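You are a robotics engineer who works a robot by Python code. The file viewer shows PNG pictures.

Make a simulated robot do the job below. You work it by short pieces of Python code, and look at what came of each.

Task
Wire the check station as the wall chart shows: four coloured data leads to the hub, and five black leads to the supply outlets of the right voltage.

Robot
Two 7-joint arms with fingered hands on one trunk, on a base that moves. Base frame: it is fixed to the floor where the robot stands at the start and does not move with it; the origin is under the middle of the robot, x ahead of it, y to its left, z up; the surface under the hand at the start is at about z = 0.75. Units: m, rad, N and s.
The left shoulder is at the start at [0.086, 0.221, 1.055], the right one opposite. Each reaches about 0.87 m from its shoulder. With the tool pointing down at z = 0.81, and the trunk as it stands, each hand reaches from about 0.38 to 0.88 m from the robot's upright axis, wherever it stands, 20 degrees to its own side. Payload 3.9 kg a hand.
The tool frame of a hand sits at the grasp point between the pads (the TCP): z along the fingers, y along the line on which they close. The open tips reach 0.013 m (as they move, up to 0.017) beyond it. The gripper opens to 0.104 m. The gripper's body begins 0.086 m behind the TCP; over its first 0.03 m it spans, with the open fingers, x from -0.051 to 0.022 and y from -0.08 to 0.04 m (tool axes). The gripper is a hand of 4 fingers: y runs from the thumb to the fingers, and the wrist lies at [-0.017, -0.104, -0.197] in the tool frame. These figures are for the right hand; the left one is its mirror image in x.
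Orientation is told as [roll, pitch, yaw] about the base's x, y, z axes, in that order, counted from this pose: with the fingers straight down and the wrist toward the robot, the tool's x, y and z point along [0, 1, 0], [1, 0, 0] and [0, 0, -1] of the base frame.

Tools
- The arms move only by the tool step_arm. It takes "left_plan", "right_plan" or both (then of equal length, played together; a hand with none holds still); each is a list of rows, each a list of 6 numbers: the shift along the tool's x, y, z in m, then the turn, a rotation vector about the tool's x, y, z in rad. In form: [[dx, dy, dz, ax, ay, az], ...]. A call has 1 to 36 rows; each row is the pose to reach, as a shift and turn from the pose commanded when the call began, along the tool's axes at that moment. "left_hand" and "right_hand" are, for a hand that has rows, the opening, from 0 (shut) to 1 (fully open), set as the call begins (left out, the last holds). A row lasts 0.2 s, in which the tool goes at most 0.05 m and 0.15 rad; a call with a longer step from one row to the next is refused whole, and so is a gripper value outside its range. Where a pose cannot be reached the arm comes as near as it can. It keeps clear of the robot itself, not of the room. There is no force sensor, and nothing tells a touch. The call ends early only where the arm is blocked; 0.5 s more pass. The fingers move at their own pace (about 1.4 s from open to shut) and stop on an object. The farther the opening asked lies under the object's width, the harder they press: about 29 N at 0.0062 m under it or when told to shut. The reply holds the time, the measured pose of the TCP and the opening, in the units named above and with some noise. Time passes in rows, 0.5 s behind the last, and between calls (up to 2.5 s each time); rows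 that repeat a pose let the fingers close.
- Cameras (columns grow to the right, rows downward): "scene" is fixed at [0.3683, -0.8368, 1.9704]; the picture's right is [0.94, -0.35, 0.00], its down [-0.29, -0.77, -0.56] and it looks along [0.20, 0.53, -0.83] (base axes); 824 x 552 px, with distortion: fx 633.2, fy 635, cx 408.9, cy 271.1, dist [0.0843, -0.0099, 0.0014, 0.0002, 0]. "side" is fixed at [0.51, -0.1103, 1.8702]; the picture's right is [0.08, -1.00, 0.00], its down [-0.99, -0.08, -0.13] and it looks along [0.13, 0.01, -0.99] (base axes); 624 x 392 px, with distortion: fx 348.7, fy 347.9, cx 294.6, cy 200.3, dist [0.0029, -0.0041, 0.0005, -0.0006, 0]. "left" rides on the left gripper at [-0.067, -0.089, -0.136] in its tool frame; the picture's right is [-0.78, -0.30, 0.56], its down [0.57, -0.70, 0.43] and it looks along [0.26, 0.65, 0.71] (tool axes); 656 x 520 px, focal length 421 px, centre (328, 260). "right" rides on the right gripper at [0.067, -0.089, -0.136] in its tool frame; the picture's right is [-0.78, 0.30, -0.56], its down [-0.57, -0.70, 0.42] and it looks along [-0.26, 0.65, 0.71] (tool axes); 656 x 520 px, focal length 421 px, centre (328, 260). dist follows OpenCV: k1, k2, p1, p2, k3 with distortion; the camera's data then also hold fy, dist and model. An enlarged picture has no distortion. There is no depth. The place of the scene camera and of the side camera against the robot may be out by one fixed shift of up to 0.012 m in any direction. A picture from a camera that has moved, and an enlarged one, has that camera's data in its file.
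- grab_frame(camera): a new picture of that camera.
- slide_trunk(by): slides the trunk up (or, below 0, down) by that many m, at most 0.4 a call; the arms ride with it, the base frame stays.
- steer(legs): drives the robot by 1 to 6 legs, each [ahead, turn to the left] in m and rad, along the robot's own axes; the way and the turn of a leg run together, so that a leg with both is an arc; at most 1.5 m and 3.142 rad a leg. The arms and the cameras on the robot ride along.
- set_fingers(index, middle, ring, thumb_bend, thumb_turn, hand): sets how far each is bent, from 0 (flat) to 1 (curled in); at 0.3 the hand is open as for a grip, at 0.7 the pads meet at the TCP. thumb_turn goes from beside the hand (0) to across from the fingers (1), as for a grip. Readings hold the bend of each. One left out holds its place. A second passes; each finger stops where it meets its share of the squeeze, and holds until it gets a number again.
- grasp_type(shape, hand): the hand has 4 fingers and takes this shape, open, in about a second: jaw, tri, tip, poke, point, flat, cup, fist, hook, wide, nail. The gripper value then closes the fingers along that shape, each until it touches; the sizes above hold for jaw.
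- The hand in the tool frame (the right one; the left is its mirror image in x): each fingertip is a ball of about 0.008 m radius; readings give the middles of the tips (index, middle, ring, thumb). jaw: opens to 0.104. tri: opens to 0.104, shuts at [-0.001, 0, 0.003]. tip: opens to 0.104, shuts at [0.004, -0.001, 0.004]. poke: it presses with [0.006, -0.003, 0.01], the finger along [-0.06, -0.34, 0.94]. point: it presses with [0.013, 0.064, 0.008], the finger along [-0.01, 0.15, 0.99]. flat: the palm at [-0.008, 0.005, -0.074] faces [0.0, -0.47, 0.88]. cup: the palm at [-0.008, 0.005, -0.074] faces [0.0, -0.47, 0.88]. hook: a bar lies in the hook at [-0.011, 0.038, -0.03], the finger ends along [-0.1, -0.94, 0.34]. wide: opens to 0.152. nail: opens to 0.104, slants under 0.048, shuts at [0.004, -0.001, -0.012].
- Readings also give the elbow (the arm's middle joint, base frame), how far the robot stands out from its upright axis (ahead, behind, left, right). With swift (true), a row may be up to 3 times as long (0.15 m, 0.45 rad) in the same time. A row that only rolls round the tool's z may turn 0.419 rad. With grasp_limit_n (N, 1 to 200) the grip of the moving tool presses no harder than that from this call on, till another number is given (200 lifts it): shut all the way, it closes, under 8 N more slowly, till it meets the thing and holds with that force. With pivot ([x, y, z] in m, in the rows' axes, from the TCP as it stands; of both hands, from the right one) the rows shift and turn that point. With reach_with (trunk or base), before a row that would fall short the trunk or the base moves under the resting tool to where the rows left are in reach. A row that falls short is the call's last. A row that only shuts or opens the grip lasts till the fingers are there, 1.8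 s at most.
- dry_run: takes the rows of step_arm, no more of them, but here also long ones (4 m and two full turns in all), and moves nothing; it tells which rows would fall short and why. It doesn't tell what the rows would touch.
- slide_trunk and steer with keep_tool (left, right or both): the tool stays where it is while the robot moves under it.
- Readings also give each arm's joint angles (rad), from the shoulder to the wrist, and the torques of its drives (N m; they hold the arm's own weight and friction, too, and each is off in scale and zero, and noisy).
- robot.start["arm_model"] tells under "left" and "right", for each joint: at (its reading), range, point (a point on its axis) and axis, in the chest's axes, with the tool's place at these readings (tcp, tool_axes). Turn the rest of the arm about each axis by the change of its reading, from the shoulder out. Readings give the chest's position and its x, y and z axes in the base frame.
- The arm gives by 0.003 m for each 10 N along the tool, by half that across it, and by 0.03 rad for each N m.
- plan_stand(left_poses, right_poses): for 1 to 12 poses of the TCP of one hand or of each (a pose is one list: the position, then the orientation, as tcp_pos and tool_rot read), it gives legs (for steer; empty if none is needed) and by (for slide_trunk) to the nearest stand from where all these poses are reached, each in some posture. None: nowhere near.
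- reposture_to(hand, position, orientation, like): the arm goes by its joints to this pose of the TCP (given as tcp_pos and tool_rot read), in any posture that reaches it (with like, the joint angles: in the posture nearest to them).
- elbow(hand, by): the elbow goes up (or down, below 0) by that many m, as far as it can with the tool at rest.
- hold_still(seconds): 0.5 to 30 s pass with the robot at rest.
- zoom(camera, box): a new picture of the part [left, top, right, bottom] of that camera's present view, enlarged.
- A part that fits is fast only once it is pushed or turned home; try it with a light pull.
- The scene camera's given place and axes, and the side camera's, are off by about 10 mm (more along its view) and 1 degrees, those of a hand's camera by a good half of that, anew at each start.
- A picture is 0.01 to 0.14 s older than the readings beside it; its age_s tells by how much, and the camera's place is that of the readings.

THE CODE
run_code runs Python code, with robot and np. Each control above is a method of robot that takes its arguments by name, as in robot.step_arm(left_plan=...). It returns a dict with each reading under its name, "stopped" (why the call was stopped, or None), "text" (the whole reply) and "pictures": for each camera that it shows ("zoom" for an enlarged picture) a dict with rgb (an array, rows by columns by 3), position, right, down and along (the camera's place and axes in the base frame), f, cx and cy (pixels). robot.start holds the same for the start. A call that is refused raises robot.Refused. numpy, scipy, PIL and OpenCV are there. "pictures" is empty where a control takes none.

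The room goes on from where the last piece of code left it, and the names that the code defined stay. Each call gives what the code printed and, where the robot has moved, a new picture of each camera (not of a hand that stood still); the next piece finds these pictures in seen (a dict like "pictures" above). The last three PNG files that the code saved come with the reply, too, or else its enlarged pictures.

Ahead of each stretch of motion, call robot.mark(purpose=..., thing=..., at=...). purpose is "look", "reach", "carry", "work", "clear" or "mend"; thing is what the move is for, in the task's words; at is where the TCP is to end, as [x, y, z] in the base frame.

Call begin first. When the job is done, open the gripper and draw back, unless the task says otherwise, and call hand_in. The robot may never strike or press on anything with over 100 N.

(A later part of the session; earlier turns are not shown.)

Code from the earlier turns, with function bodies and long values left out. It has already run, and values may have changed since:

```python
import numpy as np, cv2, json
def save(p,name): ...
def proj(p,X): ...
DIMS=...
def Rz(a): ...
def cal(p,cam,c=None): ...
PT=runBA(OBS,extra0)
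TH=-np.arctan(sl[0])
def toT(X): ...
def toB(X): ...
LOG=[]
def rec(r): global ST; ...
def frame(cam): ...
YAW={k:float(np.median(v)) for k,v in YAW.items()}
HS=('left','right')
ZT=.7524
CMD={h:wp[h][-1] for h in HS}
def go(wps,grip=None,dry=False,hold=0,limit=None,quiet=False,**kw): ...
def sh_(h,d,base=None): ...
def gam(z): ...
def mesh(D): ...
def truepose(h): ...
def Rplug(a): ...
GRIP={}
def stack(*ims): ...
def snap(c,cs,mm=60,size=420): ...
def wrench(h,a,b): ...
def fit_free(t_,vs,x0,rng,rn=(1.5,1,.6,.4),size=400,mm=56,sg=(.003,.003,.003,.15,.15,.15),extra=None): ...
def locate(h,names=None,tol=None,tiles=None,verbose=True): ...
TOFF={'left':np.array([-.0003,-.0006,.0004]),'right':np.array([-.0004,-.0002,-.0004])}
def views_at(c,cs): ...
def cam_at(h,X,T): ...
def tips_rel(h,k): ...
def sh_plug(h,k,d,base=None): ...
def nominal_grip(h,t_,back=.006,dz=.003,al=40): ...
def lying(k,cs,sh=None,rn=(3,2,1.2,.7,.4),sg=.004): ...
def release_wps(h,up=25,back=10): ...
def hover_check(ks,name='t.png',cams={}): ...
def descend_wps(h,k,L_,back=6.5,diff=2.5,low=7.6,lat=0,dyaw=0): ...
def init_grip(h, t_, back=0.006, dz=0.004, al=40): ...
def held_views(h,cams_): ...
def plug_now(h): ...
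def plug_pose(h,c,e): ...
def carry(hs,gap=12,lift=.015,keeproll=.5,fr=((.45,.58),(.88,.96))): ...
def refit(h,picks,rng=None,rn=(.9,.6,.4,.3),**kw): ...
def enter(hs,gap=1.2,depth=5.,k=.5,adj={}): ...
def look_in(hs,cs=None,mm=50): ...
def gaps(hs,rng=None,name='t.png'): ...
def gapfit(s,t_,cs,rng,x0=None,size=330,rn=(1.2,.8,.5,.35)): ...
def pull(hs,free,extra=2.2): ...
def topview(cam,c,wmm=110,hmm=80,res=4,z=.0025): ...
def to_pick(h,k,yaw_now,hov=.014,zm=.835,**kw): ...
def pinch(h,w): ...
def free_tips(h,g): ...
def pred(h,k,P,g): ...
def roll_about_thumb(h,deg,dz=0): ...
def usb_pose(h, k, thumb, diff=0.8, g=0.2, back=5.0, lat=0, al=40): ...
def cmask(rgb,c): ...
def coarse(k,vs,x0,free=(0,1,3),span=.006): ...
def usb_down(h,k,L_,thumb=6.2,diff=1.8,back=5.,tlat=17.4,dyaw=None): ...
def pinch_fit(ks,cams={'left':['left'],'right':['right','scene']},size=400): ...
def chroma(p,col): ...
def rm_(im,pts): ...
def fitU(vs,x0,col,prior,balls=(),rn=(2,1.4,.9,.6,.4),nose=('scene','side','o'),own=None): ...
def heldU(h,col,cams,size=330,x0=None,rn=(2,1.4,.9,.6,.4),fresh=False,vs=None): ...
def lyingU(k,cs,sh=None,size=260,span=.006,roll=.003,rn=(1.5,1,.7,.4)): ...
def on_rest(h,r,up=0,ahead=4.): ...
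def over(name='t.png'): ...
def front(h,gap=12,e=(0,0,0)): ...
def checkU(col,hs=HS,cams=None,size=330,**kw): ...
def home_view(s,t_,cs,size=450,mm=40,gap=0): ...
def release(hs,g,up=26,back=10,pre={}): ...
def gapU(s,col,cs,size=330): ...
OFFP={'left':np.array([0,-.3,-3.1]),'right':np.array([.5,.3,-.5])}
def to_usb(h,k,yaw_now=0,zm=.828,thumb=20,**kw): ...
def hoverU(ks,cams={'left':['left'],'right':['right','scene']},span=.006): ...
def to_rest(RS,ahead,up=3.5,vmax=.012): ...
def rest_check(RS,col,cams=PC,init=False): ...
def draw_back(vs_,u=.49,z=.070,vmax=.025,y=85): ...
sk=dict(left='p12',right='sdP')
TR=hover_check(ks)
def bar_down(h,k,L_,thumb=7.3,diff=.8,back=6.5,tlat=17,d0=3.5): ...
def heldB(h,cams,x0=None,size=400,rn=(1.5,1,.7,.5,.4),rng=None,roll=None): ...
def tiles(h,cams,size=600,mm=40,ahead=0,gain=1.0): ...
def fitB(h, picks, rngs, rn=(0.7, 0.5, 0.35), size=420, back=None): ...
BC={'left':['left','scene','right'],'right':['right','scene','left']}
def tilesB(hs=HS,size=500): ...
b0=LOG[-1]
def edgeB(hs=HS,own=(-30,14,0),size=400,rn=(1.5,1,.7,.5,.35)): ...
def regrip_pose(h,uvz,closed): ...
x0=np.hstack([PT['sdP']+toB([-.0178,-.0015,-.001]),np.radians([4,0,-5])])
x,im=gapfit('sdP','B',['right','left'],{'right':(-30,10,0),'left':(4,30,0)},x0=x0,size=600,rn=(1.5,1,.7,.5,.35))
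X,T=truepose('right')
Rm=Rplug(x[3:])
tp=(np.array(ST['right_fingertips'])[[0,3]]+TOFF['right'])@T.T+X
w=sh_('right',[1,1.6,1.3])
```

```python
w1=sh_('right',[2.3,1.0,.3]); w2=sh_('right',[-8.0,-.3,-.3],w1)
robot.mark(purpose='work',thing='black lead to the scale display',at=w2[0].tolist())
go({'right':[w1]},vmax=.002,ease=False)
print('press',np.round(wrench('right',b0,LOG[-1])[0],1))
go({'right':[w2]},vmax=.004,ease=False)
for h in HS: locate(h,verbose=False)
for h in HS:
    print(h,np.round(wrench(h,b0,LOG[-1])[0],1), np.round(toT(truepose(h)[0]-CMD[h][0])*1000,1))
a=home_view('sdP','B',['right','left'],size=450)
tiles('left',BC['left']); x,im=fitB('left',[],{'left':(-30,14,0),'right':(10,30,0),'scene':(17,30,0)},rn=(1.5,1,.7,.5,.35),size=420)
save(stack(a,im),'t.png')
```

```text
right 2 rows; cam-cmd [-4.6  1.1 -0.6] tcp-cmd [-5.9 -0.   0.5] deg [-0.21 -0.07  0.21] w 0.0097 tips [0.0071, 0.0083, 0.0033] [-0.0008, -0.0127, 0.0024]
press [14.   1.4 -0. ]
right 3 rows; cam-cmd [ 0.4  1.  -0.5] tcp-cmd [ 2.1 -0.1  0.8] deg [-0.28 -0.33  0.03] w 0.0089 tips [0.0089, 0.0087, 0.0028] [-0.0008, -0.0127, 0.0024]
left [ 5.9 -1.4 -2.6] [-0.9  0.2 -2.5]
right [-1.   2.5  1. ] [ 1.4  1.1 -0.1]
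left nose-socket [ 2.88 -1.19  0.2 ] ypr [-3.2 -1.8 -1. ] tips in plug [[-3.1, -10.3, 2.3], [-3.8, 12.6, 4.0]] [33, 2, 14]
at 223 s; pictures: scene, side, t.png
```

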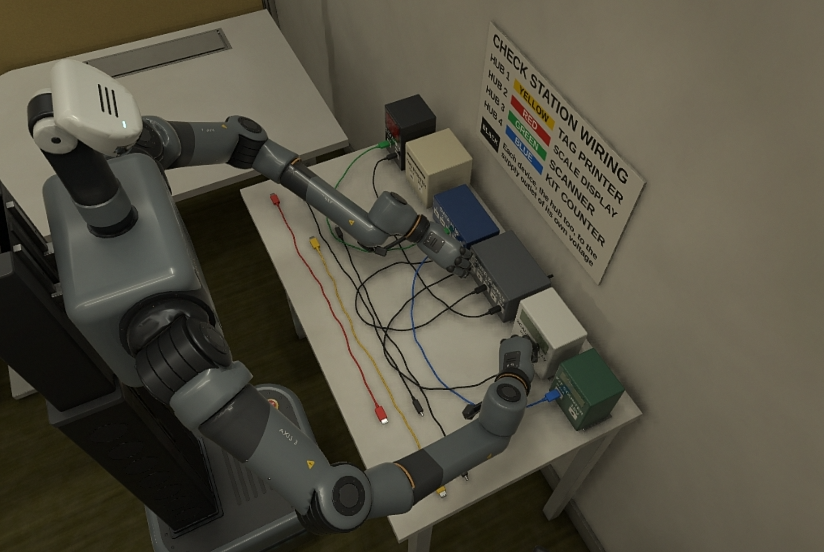

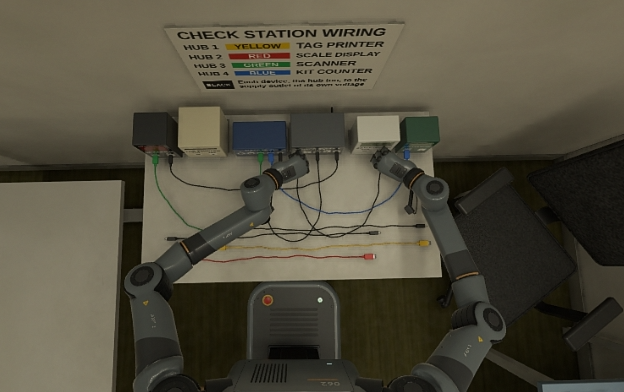

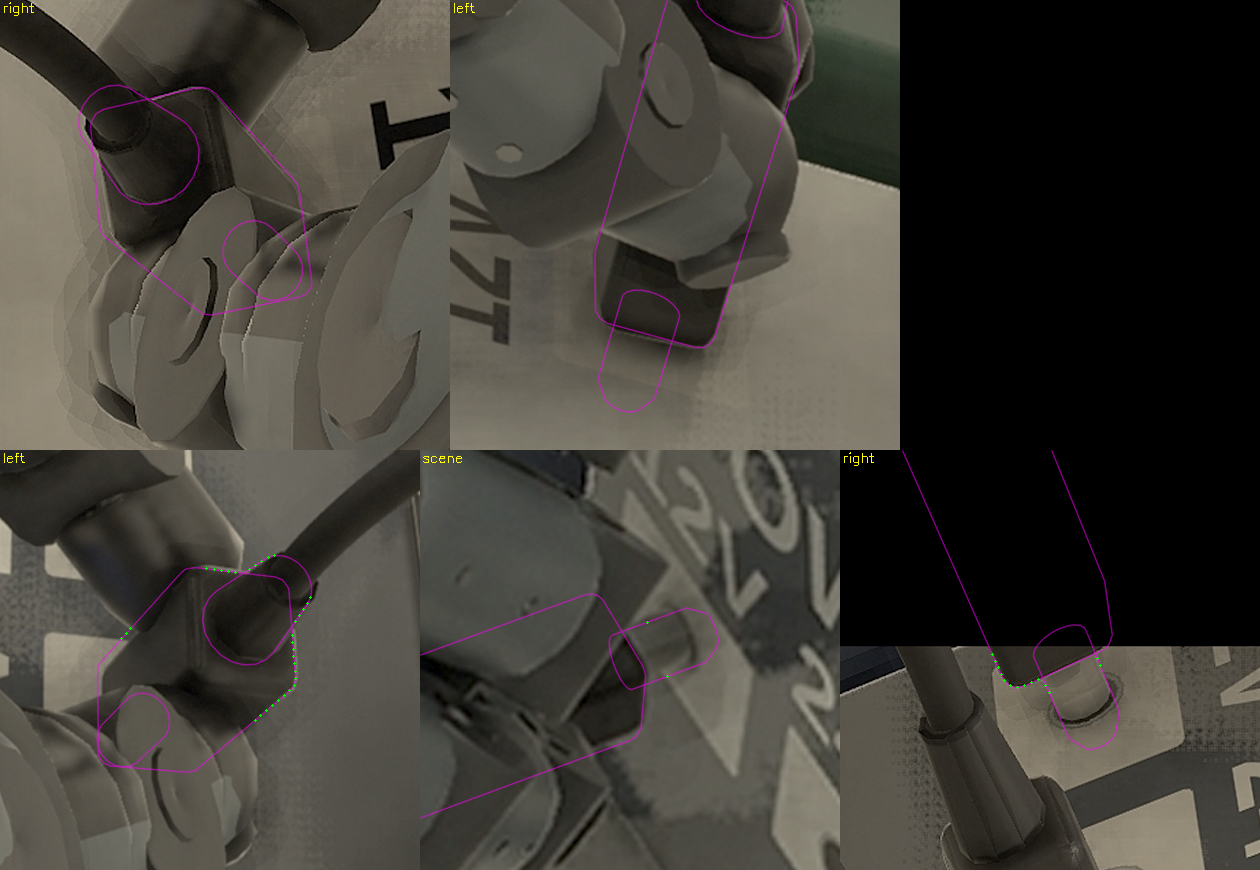

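```python
w=sh_('left',[7,-1.0,0])
robot.mark(purpose='work',thing='black lead to the 12 V outlet',at=w[0].tolist())
go({'left':[w]},vmax=.0025,ease=False)
for h in HS: locate(h,verbose=False)
for h in HS:
    print(h,np.round(wrench(h,b0,LOG[-1])[0],1), np.round(toT(truepose(h)[0]-CMD[h][0])*1000,1))
a=home_view('p12','B',['left','scene','right'],size=420)
tiles('left',BC['left']); x,im=fitB('left',[],{'left':(-30,14,0),'right':(10,30,0),'scene':(17,30,0)},rn=(1.5,1,.7,.5,.35),size=420)
save(stack(a,im),'t.png')
```

```text
left 3 rows; cam-cmd [-5.3  0.3 -1.9] tcp-cmd [-4.6 -0.5 -3.5] deg [-0.26  0.29  0.24] w 0.0073 tips [-0.0079, 0.0092, 0.0039] [-0.0001, -0.0104, 0.0017]
left [13.9 -3.6 -3.5] [-5.5  0.2 -2.8]
right [-1.9  2.9  1.4] [0.9 1.1 0.3]
left nose-socket [ 6.94 -3.38 -1.74] ypr [-3.5  0.1  4.2] tips in plug [[-4.9, -9.0, 4.0], [-5.1, 12.2, 4.1]] [28, 0, 20]
at 224 s; pictures: scene, side, t.png
```

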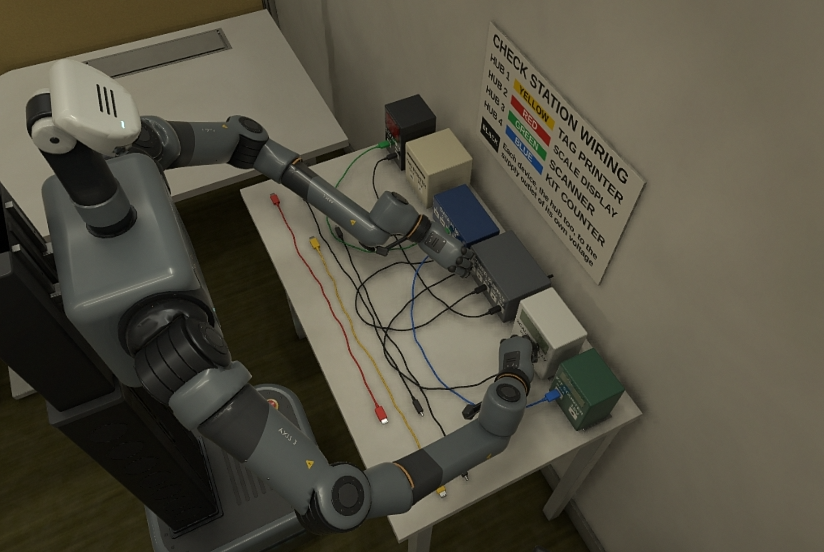

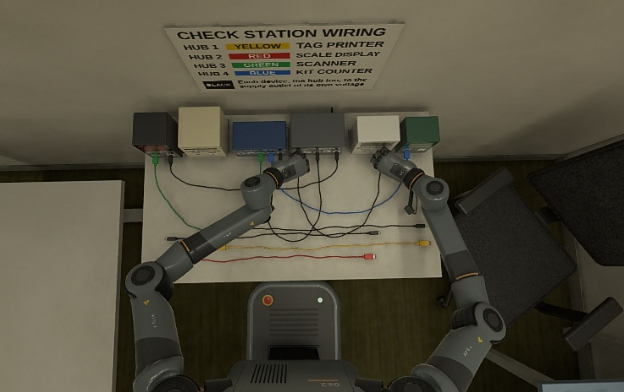

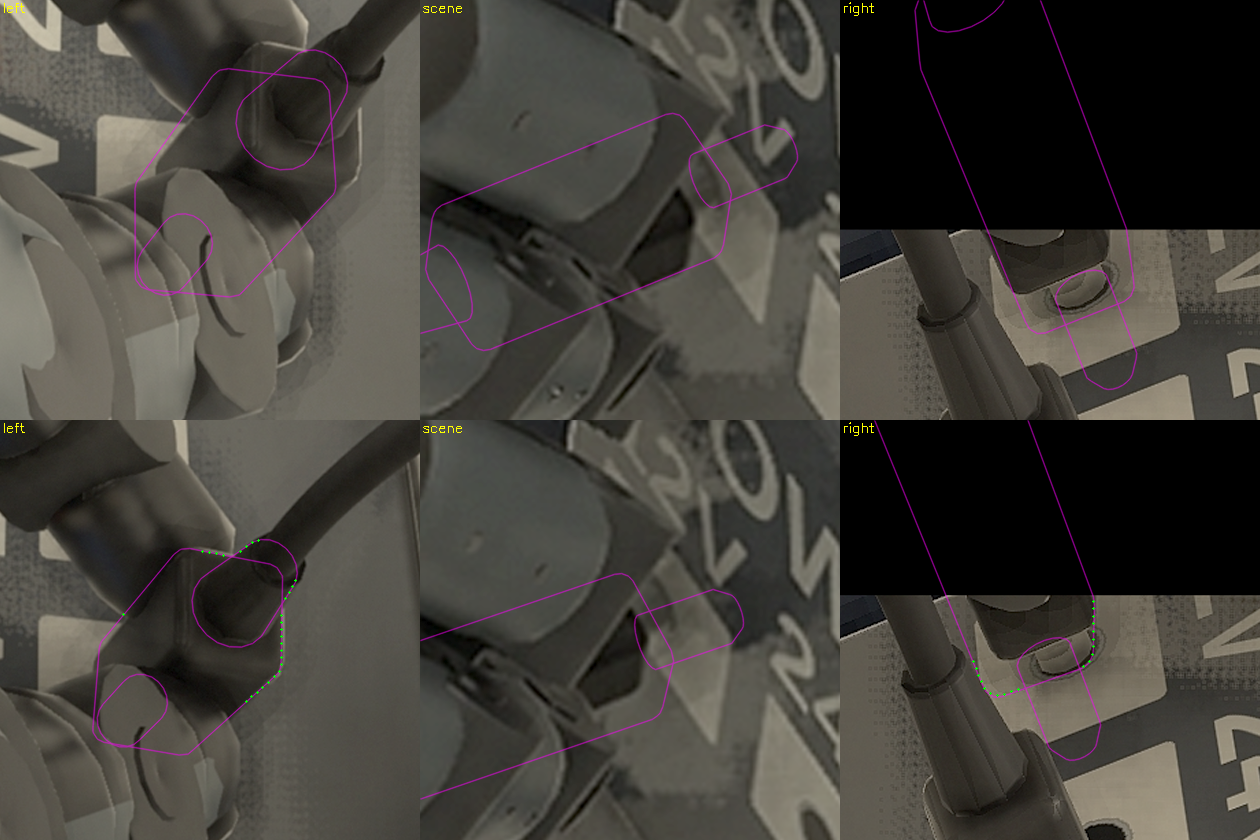

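```python
def boot_off(h,px,gap,size=420,mm=40,model_gap=0):
    # px: place of the boot's end in the home_view tile of the hand's own camera; gives the tilt
    s=sk[h]; D=DIMS[GRIP[h][2]]; c0=PT[s]+toB([-D['L']/2-model_gap/1000,0,0]); p=views_at(PT[s]+toB([-.008,0,0]),[h])[0]
    return p
x0=np.hstack([PT['p12']+toB([-.018,-.0005,-.0008]),np.radians([1.5,-2.5,0])])
x,im=gapfit('p12','B',['left','right'],{'left':(-30,10,0),'right':(9,15,0)},x0=x0,size=600,rn=(1.0,.7,.5,.35))
print(np.round(toT(x[:3]-PT['p12'])*1000,1)); save(im,'t.png')
```

```text
p12 gap mm 3.67 angles [ 1.1 -3.6 18. ]
[-17.3  -0.   -0.3]
at 224 s; pictures: t.png
```

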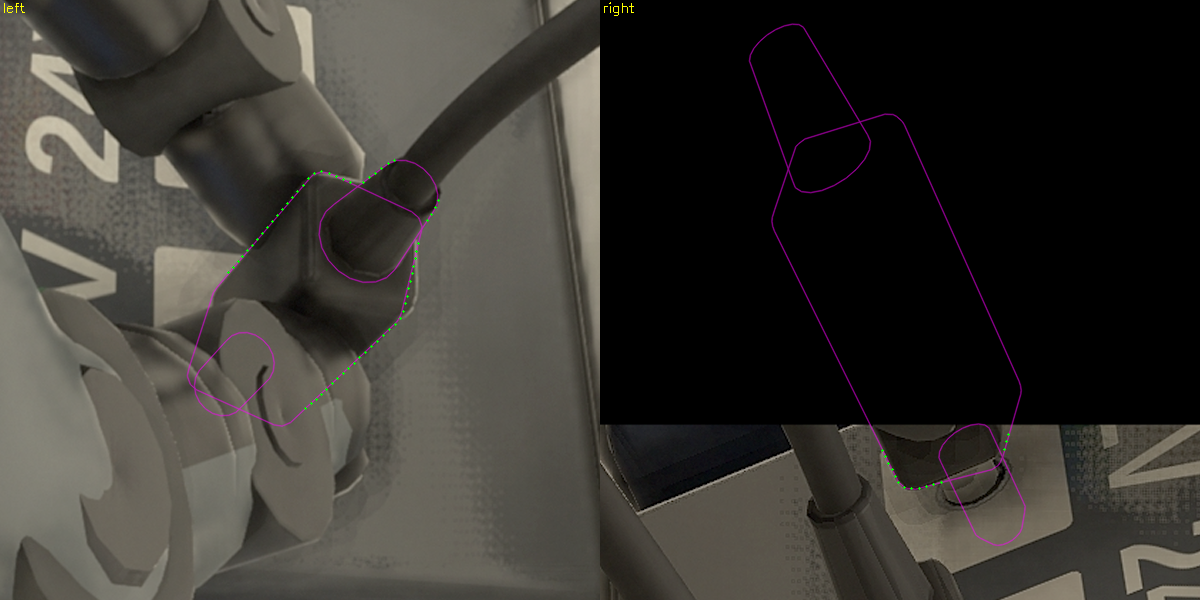

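```python
w=sh_('left',[2.2,.5,1.3])
robot.mark(purpose='work',thing='black lead to the 12 V outlet',at=w[0].tolist())
go({'left':[w]},vmax=.001,ease=False)
for h in HS: locate(h,verbose=False)
for h in HS:
    print(h,np.round(wrench(h,b0,LOG[-1])[0],1), np.round(toT(truepose(h)[0]-CMD[h][0])*1000,1))
save(home_view('p12','B',['left','scene','right'],size=420),'t.png')
```

```text
left 3 rows; cam-cmd [-3.6 -1.  -1.1] tcp-cmd [-3.5  0.4 -3.5] deg [-0.06  0.4   0.08] w 0.0073 tips [-0.0079, 0.0092, 0.0039] [0.0017, -0.0108, 0.0026]
left [13.8 -3.9 -3.2] [-3.6 -0.  -2.7]
right [-2.4  2.1  1.4] [1.  1.  0.4]
at 224 s; pictures: scene, left, side, t.png
```

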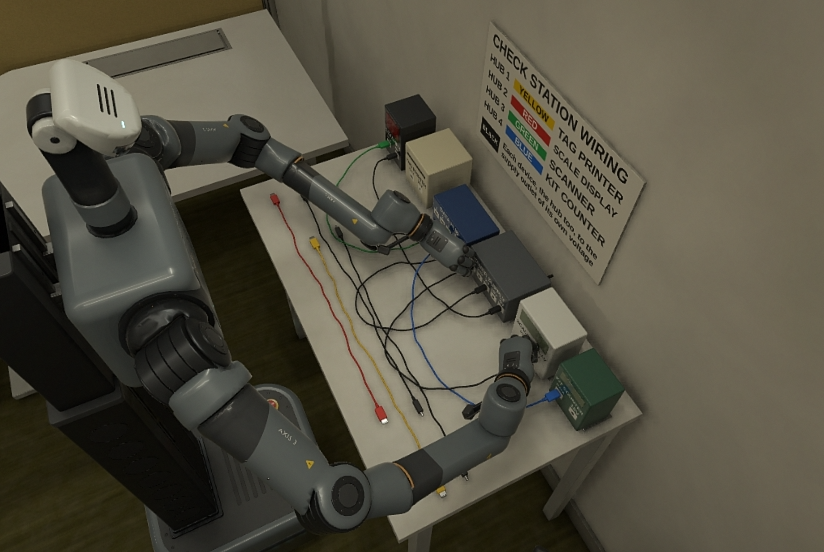

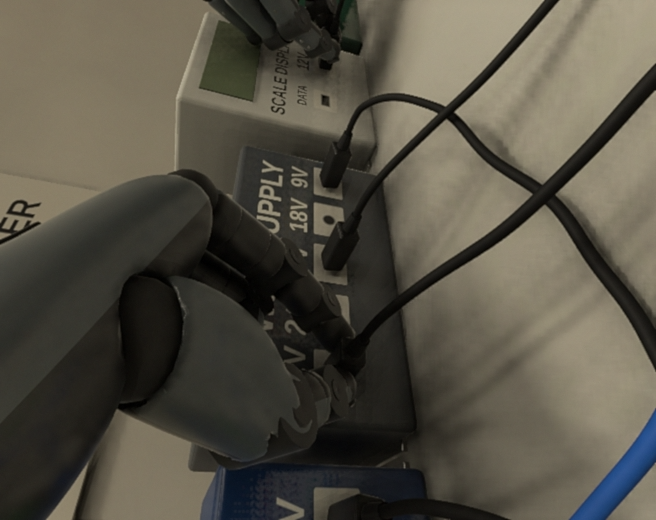

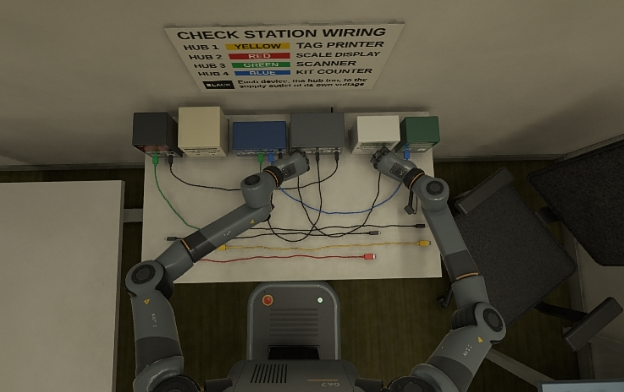

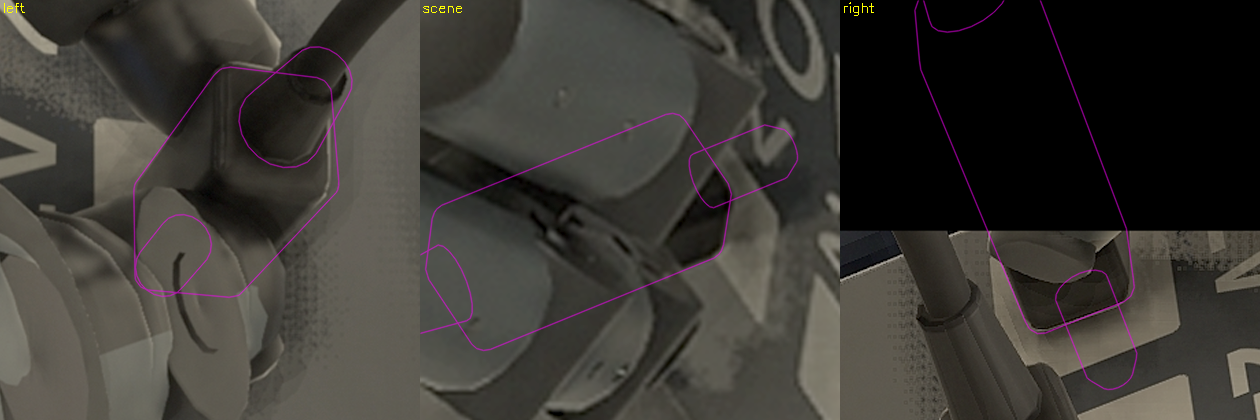

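```python
w1=sh_('left',[1.7,0,-.2]); w2=sh_('left',[-8.3,0,-.3],w1)
robot.mark(purpose='work',thing='black lead to the 12 V outlet',at=w2[0].tolist())
go({'left':[w1]},vmax=.002,ease=False)
print('press',np.round(wrench('left',b0,LOG[-1])[0],1))
go({'left':[w2]},vmax=.004,ease=False)
for h in HS: locate(h,verbose=False)
for h in HS:
    print(h,np.round(wrench(h,b0,LOG[-1])[0],1), np.round(toT(truepose(h)[0]-CMD[h][0])*1000,1))
a=home_view('p12','B',['left','scene','right'],size=400)
b=np.hstack([topview('scene',PT['k4L'],110,80),topview('side',PT['k4L'],110,80),topview('scene',PT['k4R'],110,80)])
save(stack(a,b),'t.png')
for k in ['k4L','k4R','k5L','k5R','yL','yR','rL','rR']: print(k,np.round(toT(PT[k]),4),round(np.degrees(YAW[k]-TH),1))
```

```text
left 2 rows; cam-cmd [-4.8 -1.  -0.9] tcp-cmd [-4.7  0.3 -3.4] deg [-0.09  0.44  0.04] w 0.0073 tips [-0.0079, 0.0092, 0.0039] [-0.0001, -0.0113, 0.0015]
press [21.9 -6.5 -6.1]
left 3 rows; cam-cmd [ 1.9  2.6 -2.7] tcp-cmd [ 1.4  0.1 -4.7] deg [-0.16  0.11  0.22] w 0.0072 tips [-0.0079, 0.01, 0.0032] [0.0018, -0.0096, 0.0017]
left [ 2.2 -1.4 -2.8] [ 1.5  1.  -2.5]
right [-1.6  1.2  0.3] [1.4 1.1 0.1]
k4L [0.5717 0.0754 0.7556] 88.8
k4R [ 0.5598 -0.5695  0.7559] -91.0
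k5L [0.5363 0.2257 0.7559] 89.8
k5R [ 0.5399 -0.4199  0.7562] -89.8
yL [0.5049 0.0679 0.7552] 90.5
yR [ 0.5046 -0.5772  0.7554] -89.4
rL [0.4649 0.2459 0.7568] 90.5
rR [ 0.4661 -0.3998  0.7552] -89.3
at 226 s; pictures: scene, side, t.png
```

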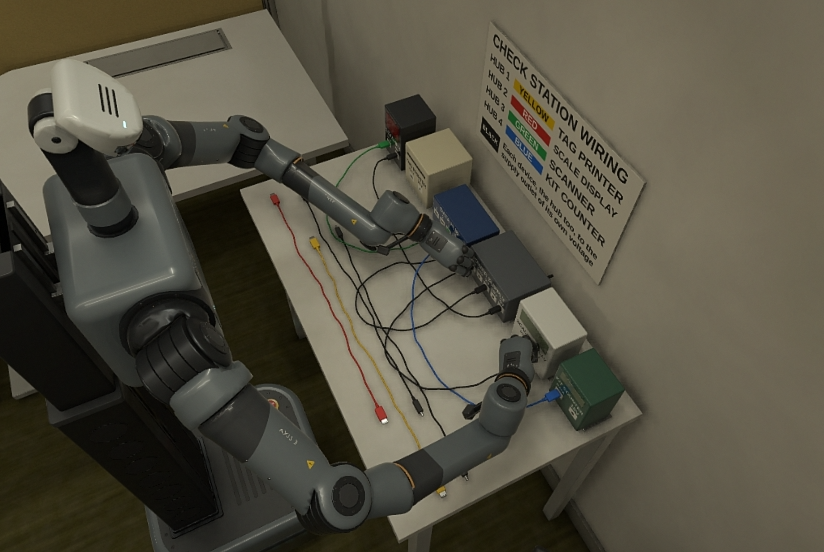

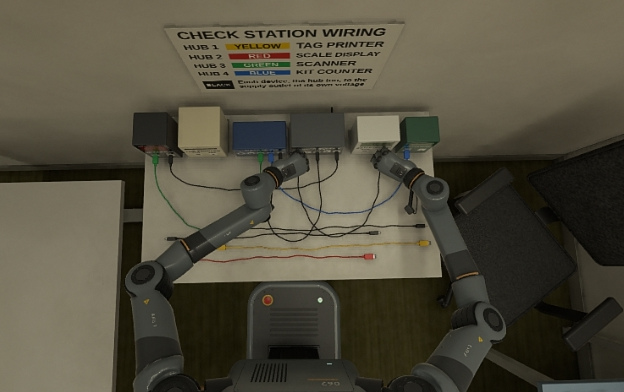

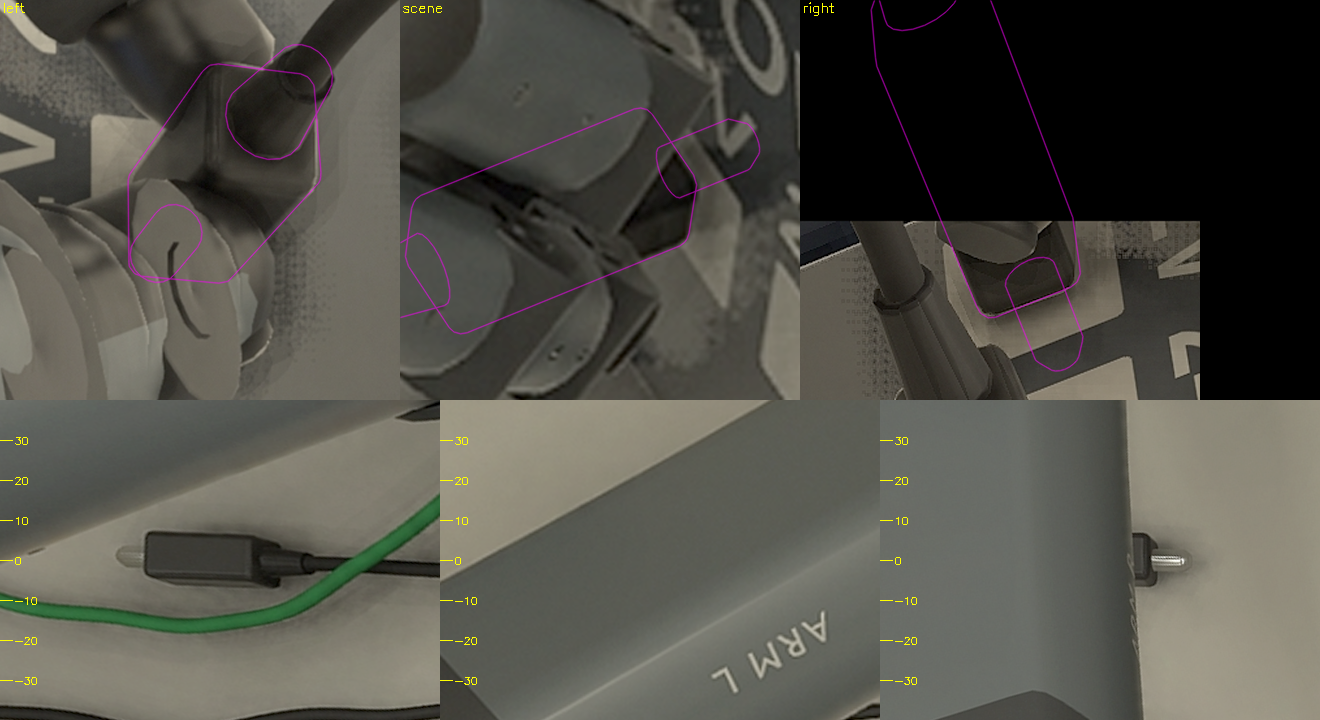

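```python
release(HS,.18,up=28,back=14,pre={'left':(1,0,0),'right':(1,0,0)})
ks=dict(left='k4L',right='k4R'); sk=dict(left='prP',right='p24')
OFF={h:OFFP[h].copy() for h in HS}
sh=[]; lying('k4L',['scene'],sh); lying('k4R',['side'],sh); save(np.hstack(sh),'t.png')
wp={h:to_usb(h,ks[h],thumb=22,diff=1.5,g=.18,back=6) for h in HS}
go(wp,dry=True)
```

```text
left 5 rows; cam-cmd [ 1.9  2.9 -1.5] tcp-cmd [ 1.4  1.5 -2.2] deg [-0.05  0.02  0.14] w 0.016 tips [-0.008, 0.0156, 0.0048] [-0.0002, -0.017, 0.0027]
right 5 rows; cam-cmd [-1.8  0.2 -1.7] tcp-cmd [-0.9  0.4 -0.8] deg [-0.42 -0.22 -0.03] w 0.0187 tips [0.0083, 0.0164, 0.0044] [-0.0012, -0.0182, 0.0027]
k4L [0.5709 0.0746 0.7566] shift [-0.8 -0.8 -0. ] yaw 88.0
k4R [ 0.5593 -0.5693  0.7566] shift [-0.5  0.2 -0. ] yaw -91.0
19 rows; every row is in reach
at 228 s; pictures: scene, right, left, side, t.png
```

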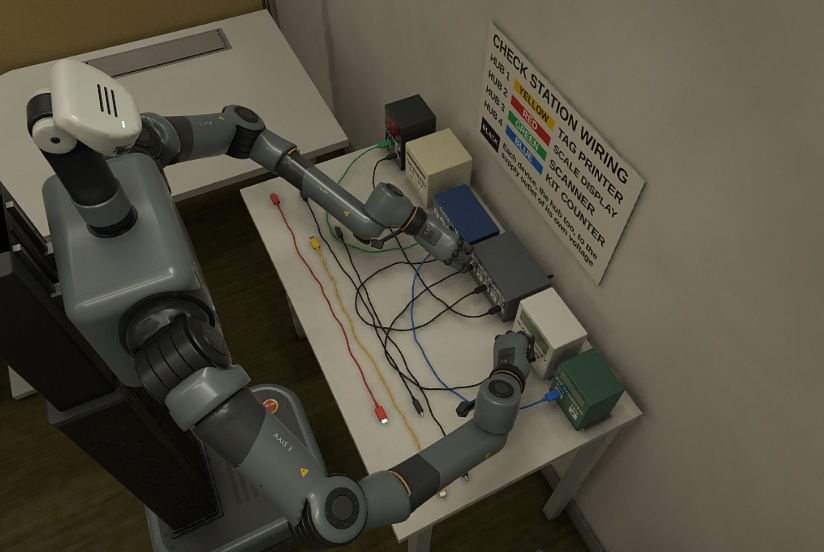

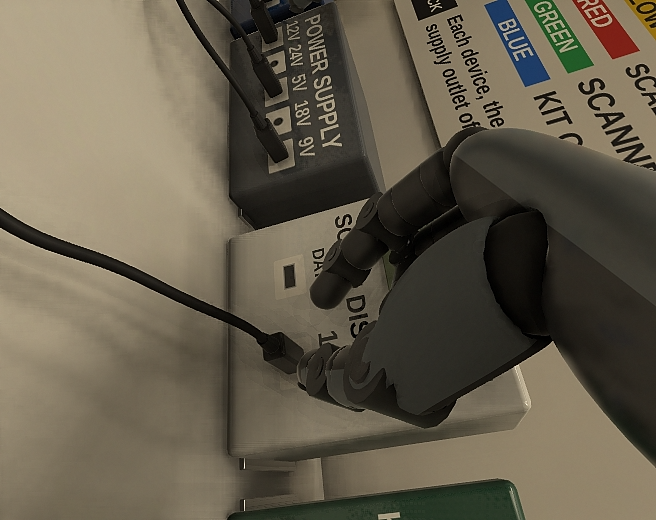

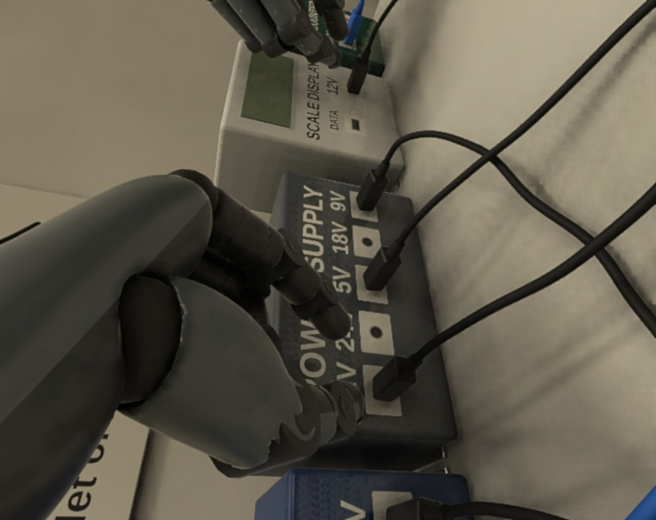

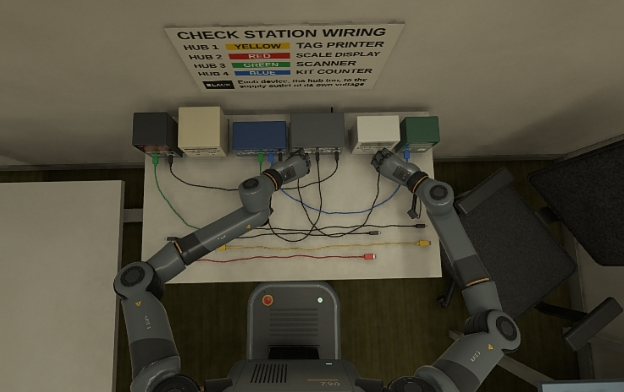

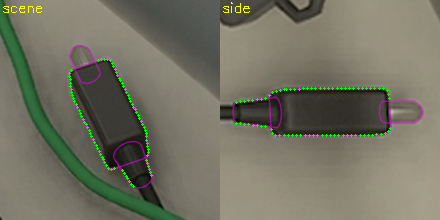

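```python
for h in HS: locate(h,verbose=False)
a=np.hstack([home_view('p12','B',['left'],size=330),home_view('sdP','B',['left','right'],size=330)])
save(a,'g.png')
robot.mark(purpose='reach',thing='black lead for the tag printer',at=wp['left'][-1][0].tolist())
go(wp)
TR.update(hover_check(ks))
b0=LOG[-1]
```

```text
left 19 rows; cam-cmd [-1.1 -0.7 -4.4] tcp-cmd [ 0.  -0.5 -4.4] deg [-0.31  0.19  0.3 ] w 0.016 tips [-0.008, 0.0156, 0.0048] [-0.0002, -0.017, 0.0027]
right 19 rows; cam-cmd [ 2.6  2.3 -0.2] tcp-cmd [ 1.8  1.7 -1.2] deg [ 0.22 -0.36  0.43] w 0.0187 tips [0.0083, 0.0164, 0.0044] [0.0003, -0.0188, 0.0034]
left located scP:41/0.03 prD:24/0.03 prP:20/0.10 shift [ 0.63 -0.12  0.35] mrad [ 0.4 -0.8  0.2]
k4L seen shift [-0.  -0.2 -0.4] along ray 0.1 yaw 87.6 was 88.0
left tips seen [-0.0082  0.0163  0.0044] [-0.0006 -0.0181  0.0034] read [-0.008   0.0156  0.0048] [-0.0002 -0.017   0.0027]
left tips (fwd,left,height) [[-4.1, -17.3, 22.4], [-8.4, 17.7, 21.4]] mid [-6.2  0.2 21.9] true-cmd [-0.4 -0.8 -3.9]
right located kcP:71/0.06 shift [-0.71 -0.99 -1.18] mrad [-1.1 -0.6 -0.3]
k4R seen shift [-0.5 -0.1 -0.2] along ray 3.9 yaw -90.8 was -91.0
right tips seen [0.0072 0.0166 0.0038] [-0.0005 -0.0189  0.0031] read [0.0083 0.0164 0.0044] [ 0.0003 -0.0188  0.0034]
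right tips (fwd,left,height) [[-5.1, 18.8, 22.9], [-9.1, -17.2, 20.7]] mid [-7.1  0.8 21.8] true-cmd [ 1.7  1.3 -1.4]
at 233 s; pictures: scene, right, left, side, g.png, t.png
```

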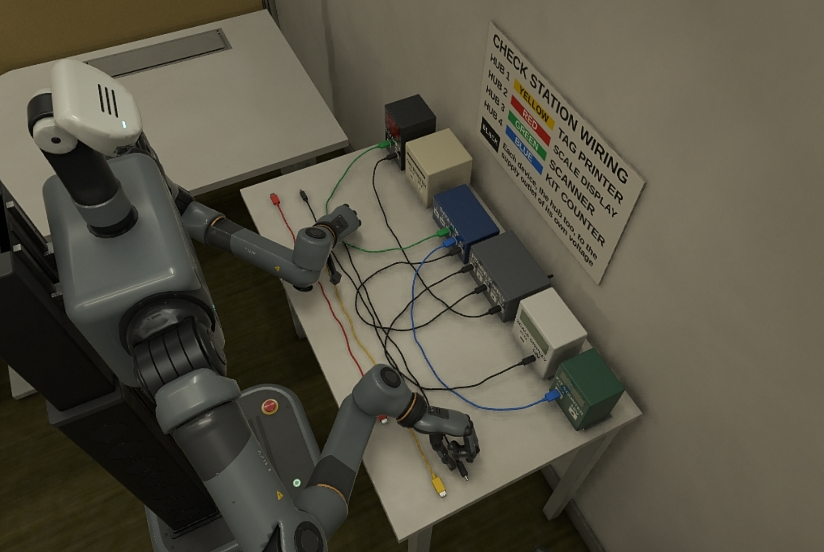

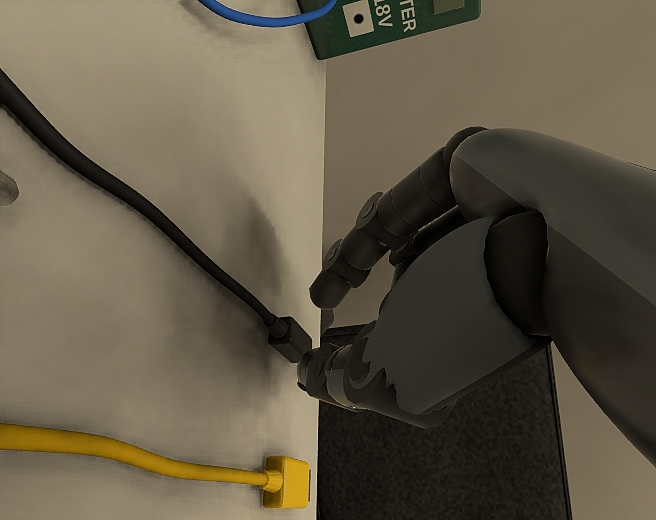

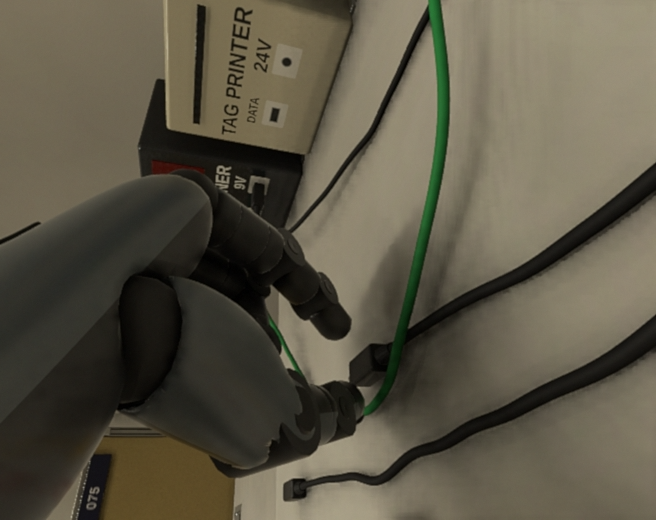

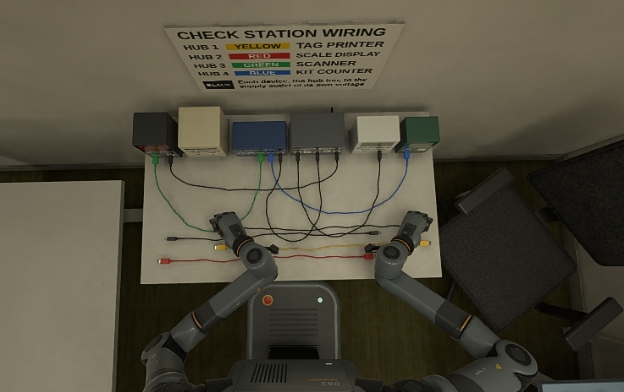

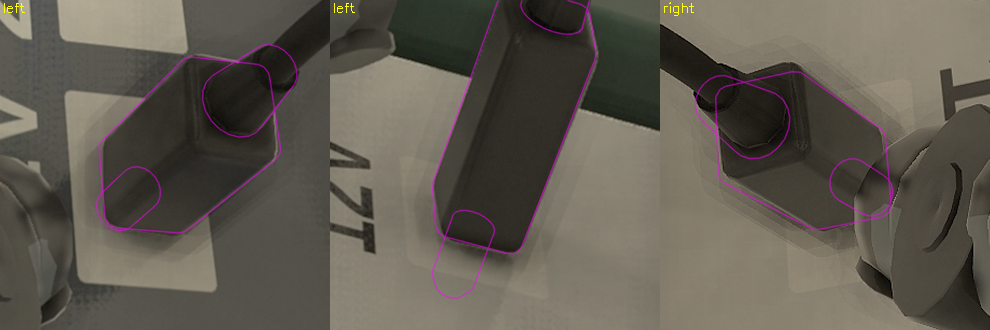

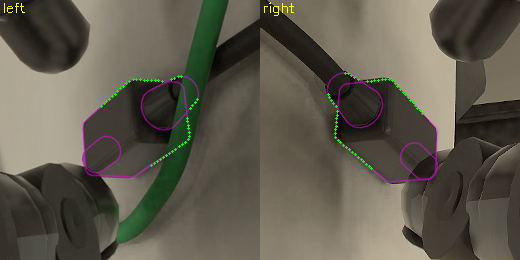

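```python
k='k4L'; Rk=Rz(YAW[k]); c0=PT[k].copy(); c0[2]=ZT
p=views_at(PT[k],['left'])[0]; im=gam(p['rgb']).copy()
cur=[(10,16.3),(0,15.6),(-7,14.5),(-15,12.5),(-22,9),(-30,3.5),(-36,0)]
for s,l in cur:
    for hh,col in ((2,(255,0,0)),(5,(255,255,0)),(8,(0,255,255)),(11,(255,0,255))):
        q=proj(p,c0+Rk@np.array([s-(hh-2.5)*.78,l-.8+(hh-2.5)*.22,hh])/1000)[0]; cv2.circle(im,(int(q[0]),int(q[1])),2,col,-1)
save(cv2.resize(im,None,fx=1.5,fy=1.5,interpolation=cv2.INTER_CUBIC),'t.png'); print(im.shape)
```

```text
(520, 656, 3)
at 233 s; pictures: t.png
```

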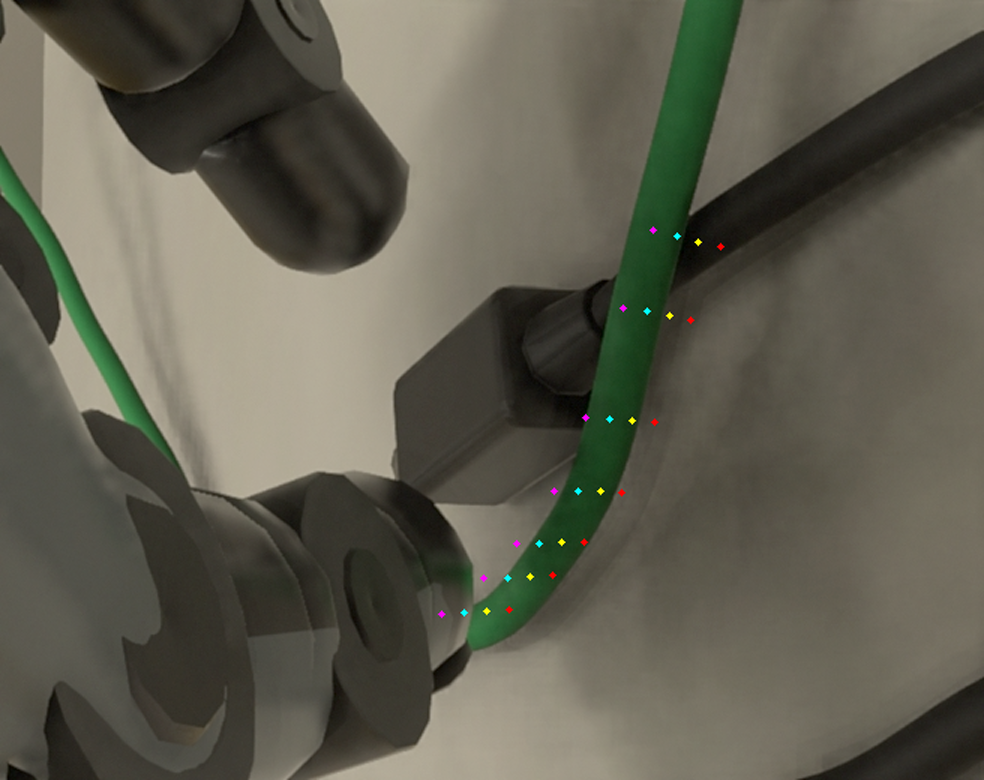

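```python
E=bar_down('left','k4L',TR['left'])[1]
wl=[sh_plug('left','k4L',d,E) for d in ([3,-2.5,7.2],[3,-8,5.7],[3,-16,4.5])]
robot.mark(purpose='reach',thing='black lead for the tag printer',at=wl[-1][0].tolist())
go({'left':wl},vmax=.006,ease=False)
PT['k4L']=PT['k4L']+Rz(YAW['k4L'])@[0,-.0123,0]
locate('left'); sh=[]
k='k4L'; c=PT[k].copy(); vs=views_at(c,['left']); x0=np.hstack([c,YAW[k]-TH,0,0])
x,im=fit_free('B',vs,x0,{'left':(-30,4,0)},rn=(2.5,1.5,1,.6,.4),size=500,mm=70,sg=(.002,.002,.0003,.15,.003,.003)); save(im,'t.png')
print(np.round(toT(x[:3]-c)*1000,1),np.round(np.degrees(x[3:]),1)); tips_rel('left',k); print(np.round(wrench('left',b0,LOG[-1])[0],1))
```

```text
left dyaw -1.4 roll 0.4 move [  1.1  -0.7 -14.1]
left 4 rows; cam-cmd [-0.1 -0.8 -2.3] tcp-cmd [ 0.5 -0.  -1.4] deg [-0.26 -0.17  0.26] w 0.016 tips [-0.008, 0.0156, 0.0048] [-0.0002, -0.017, 0.0027]
left located scP:34/0.07 prD:24/0.03 prP:20/0.10 shift [-0.28  0.69  0.1 ] mrad [-1.1  0.  -0. ]
[ 1.9  3.8 -0. ] [86.  0.  0.]
left tips seen [-0.0082  0.0163  0.0044] [-0.0006 -0.0181  0.0034] read [-0.008   0.0156  0.0048] [-0.0002 -0.017   0.0027]
left tips (fwd,left,height) [[-0.0, -21.5, 14.4], [-3.5, 13.6, 13.4]] mid [-1.8 -4.  13.9] true-cmd [-0.6 -0.  -2.2]
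[ 0.7 -0.4 -0.1]
at 234 s; pictures: scene, left, side, t.png
```

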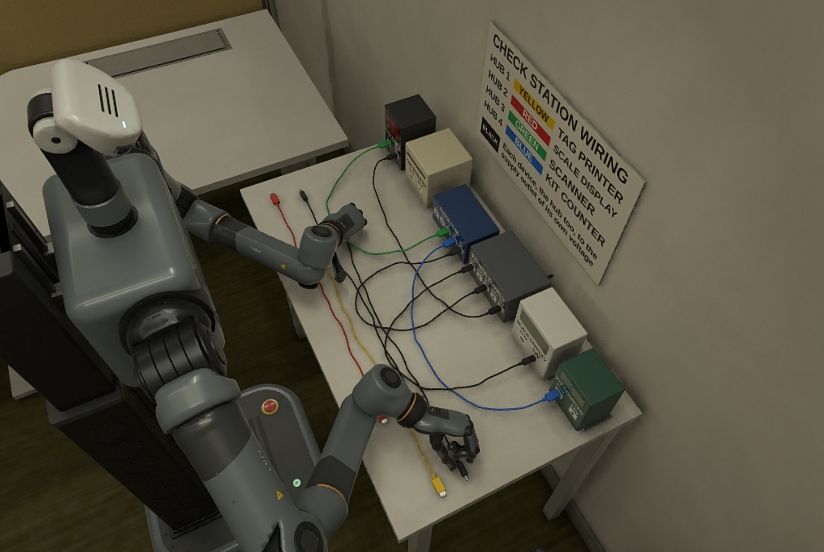

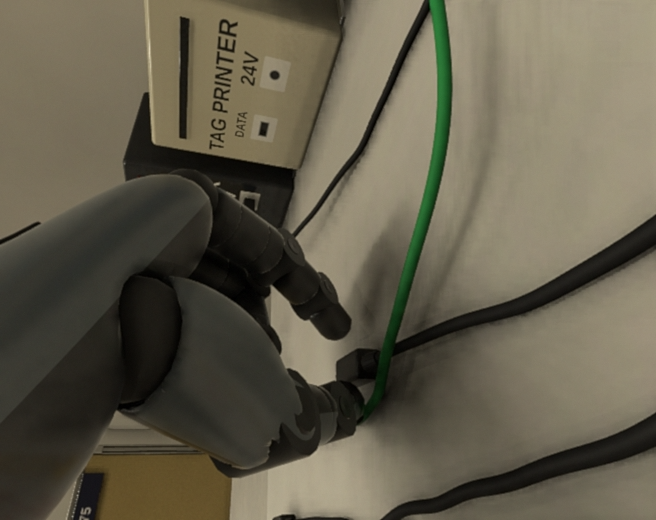

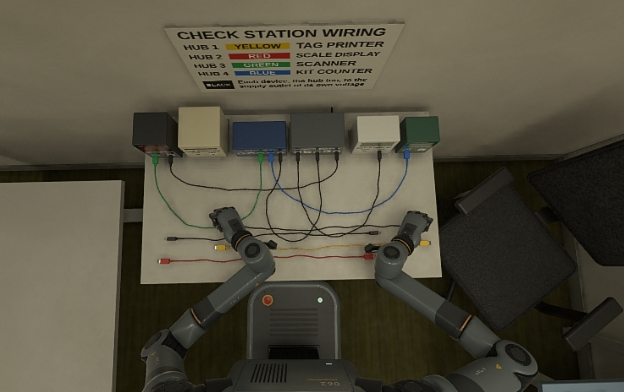

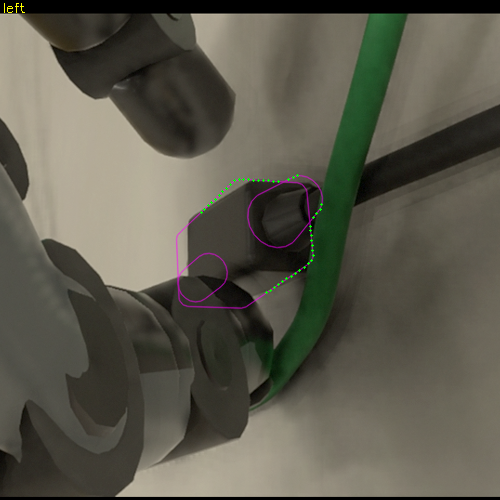

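```python
ims=[]
for y0 in (80,74):
    x0=np.hstack([c,np.radians(y0),0,0])
    x,im=fit_free('B',vs,x0,{'left':(-30,14,0)},rn=(1.2,.8,.6,.4),size=600,mm=50,sg=(.002,.002,.0003,.15,.003,.003)); ims.append(im)
    print(np.round(toT(x[:3]-c)*1000,1),np.round(np.degrees(x[3:]),1))
a=snap(c,['scene','side','right'],mm=110,size=400)
save(stack(np.hstack(ims),a),'t.png')
```

```text
[ 0.9 -1.2 -0. ] [80.1  0.   0. ]
[ 0.7 -0.5 -0. ] [76.4  1.  -0. ]
at 234 s; pictures: t.png
```

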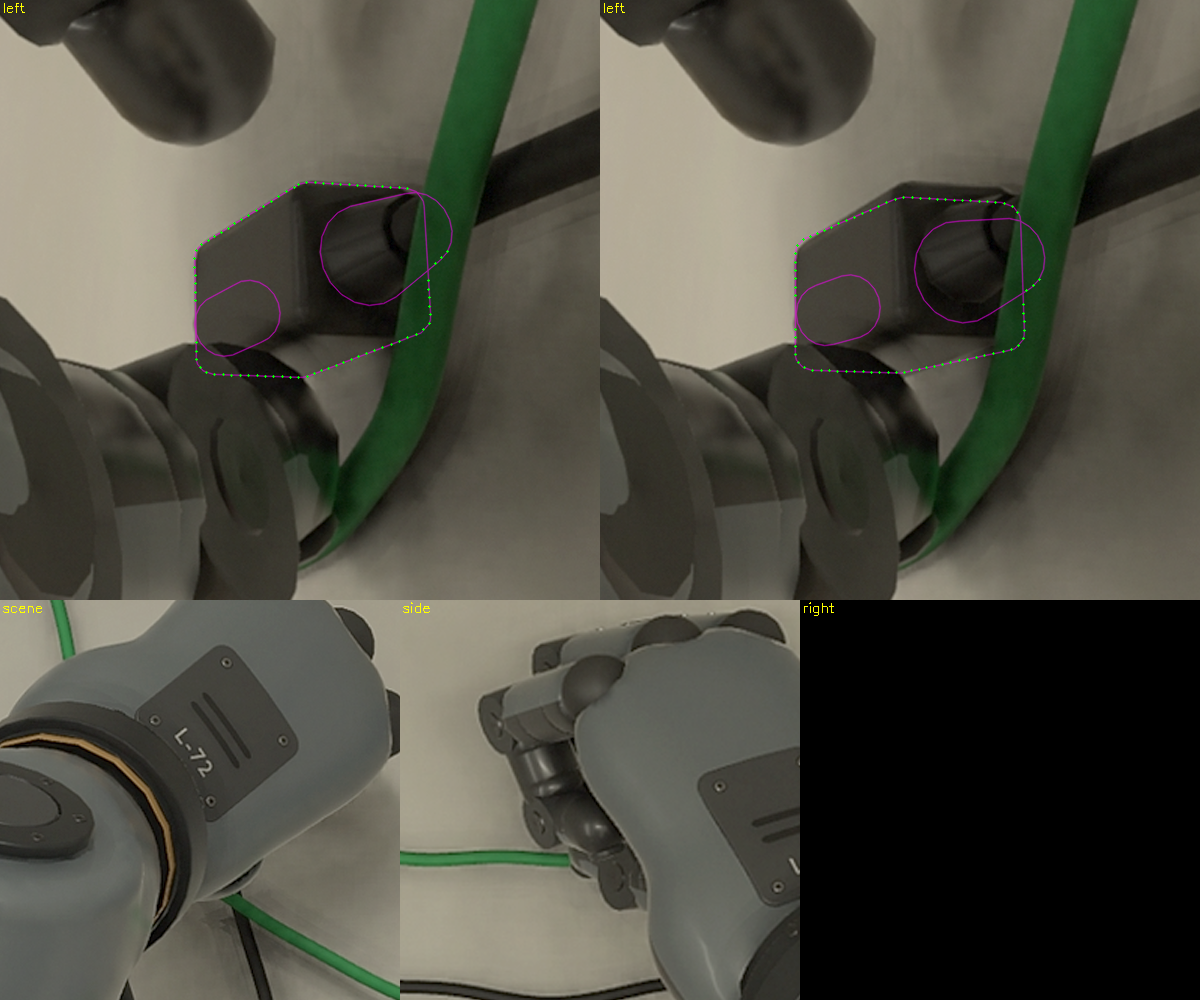

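```python
x,im=fit_free('B',vs,np.hstack([c,np.radians(80),0,0]),{'left':(-30,14,0)},rn=(1.2,.8,.6,.4),size=600,mm=50,sg=(.002,.002,.0003,.15,.003,.003))
PT['k4L']=x[:3].copy(); YAW['k4L']=TH+x[3]; TR['left']=tips_rel('left','k4L')
k='k4L'; Rk=Rz(YAW[k]); c0=PT[k].copy(); c0[2]=ZT
p=views_at(PT[k],['left'])[0]; im=gam(p['rgb']).copy()
for s,hh in ((10,3),(0,4),(-7,5),(-15,6.3),(-22,8)):
    for l,col in ((10,(255,0,0)),(15,(255,255,0)),(20,(0,255,255)),(25,(255,0,255))):
        q=proj(p,c0+Rk@np.array([s,l,hh])/1000)[0]; cv2.circle(im,(int(q[0]),int(q[1])),2,col,-1)
t=topview('side',PT[k],140,100,res=5,z=.004)
save(stack(cv2.resize(im,None,fx=1.4,fy=1.4,interpolation=cv2.INTER_CUBIC),t),'t.png')
```

```text
left tips seen [-0.0082  0.0163  0.0044] [-0.0006 -0.0181  0.0034] read [-0.008   0.0156  0.0048] [-0.0002 -0.017   0.0027]
left tips (fwd,left,height) [[4.0, -20.2, 14.4], [-4.3, 14.0, 13.4]] mid [-0.1 -3.1 13.9] true-cmd [-0.6 -0.  -2.2]
at 234 s; pictures: t.png
```

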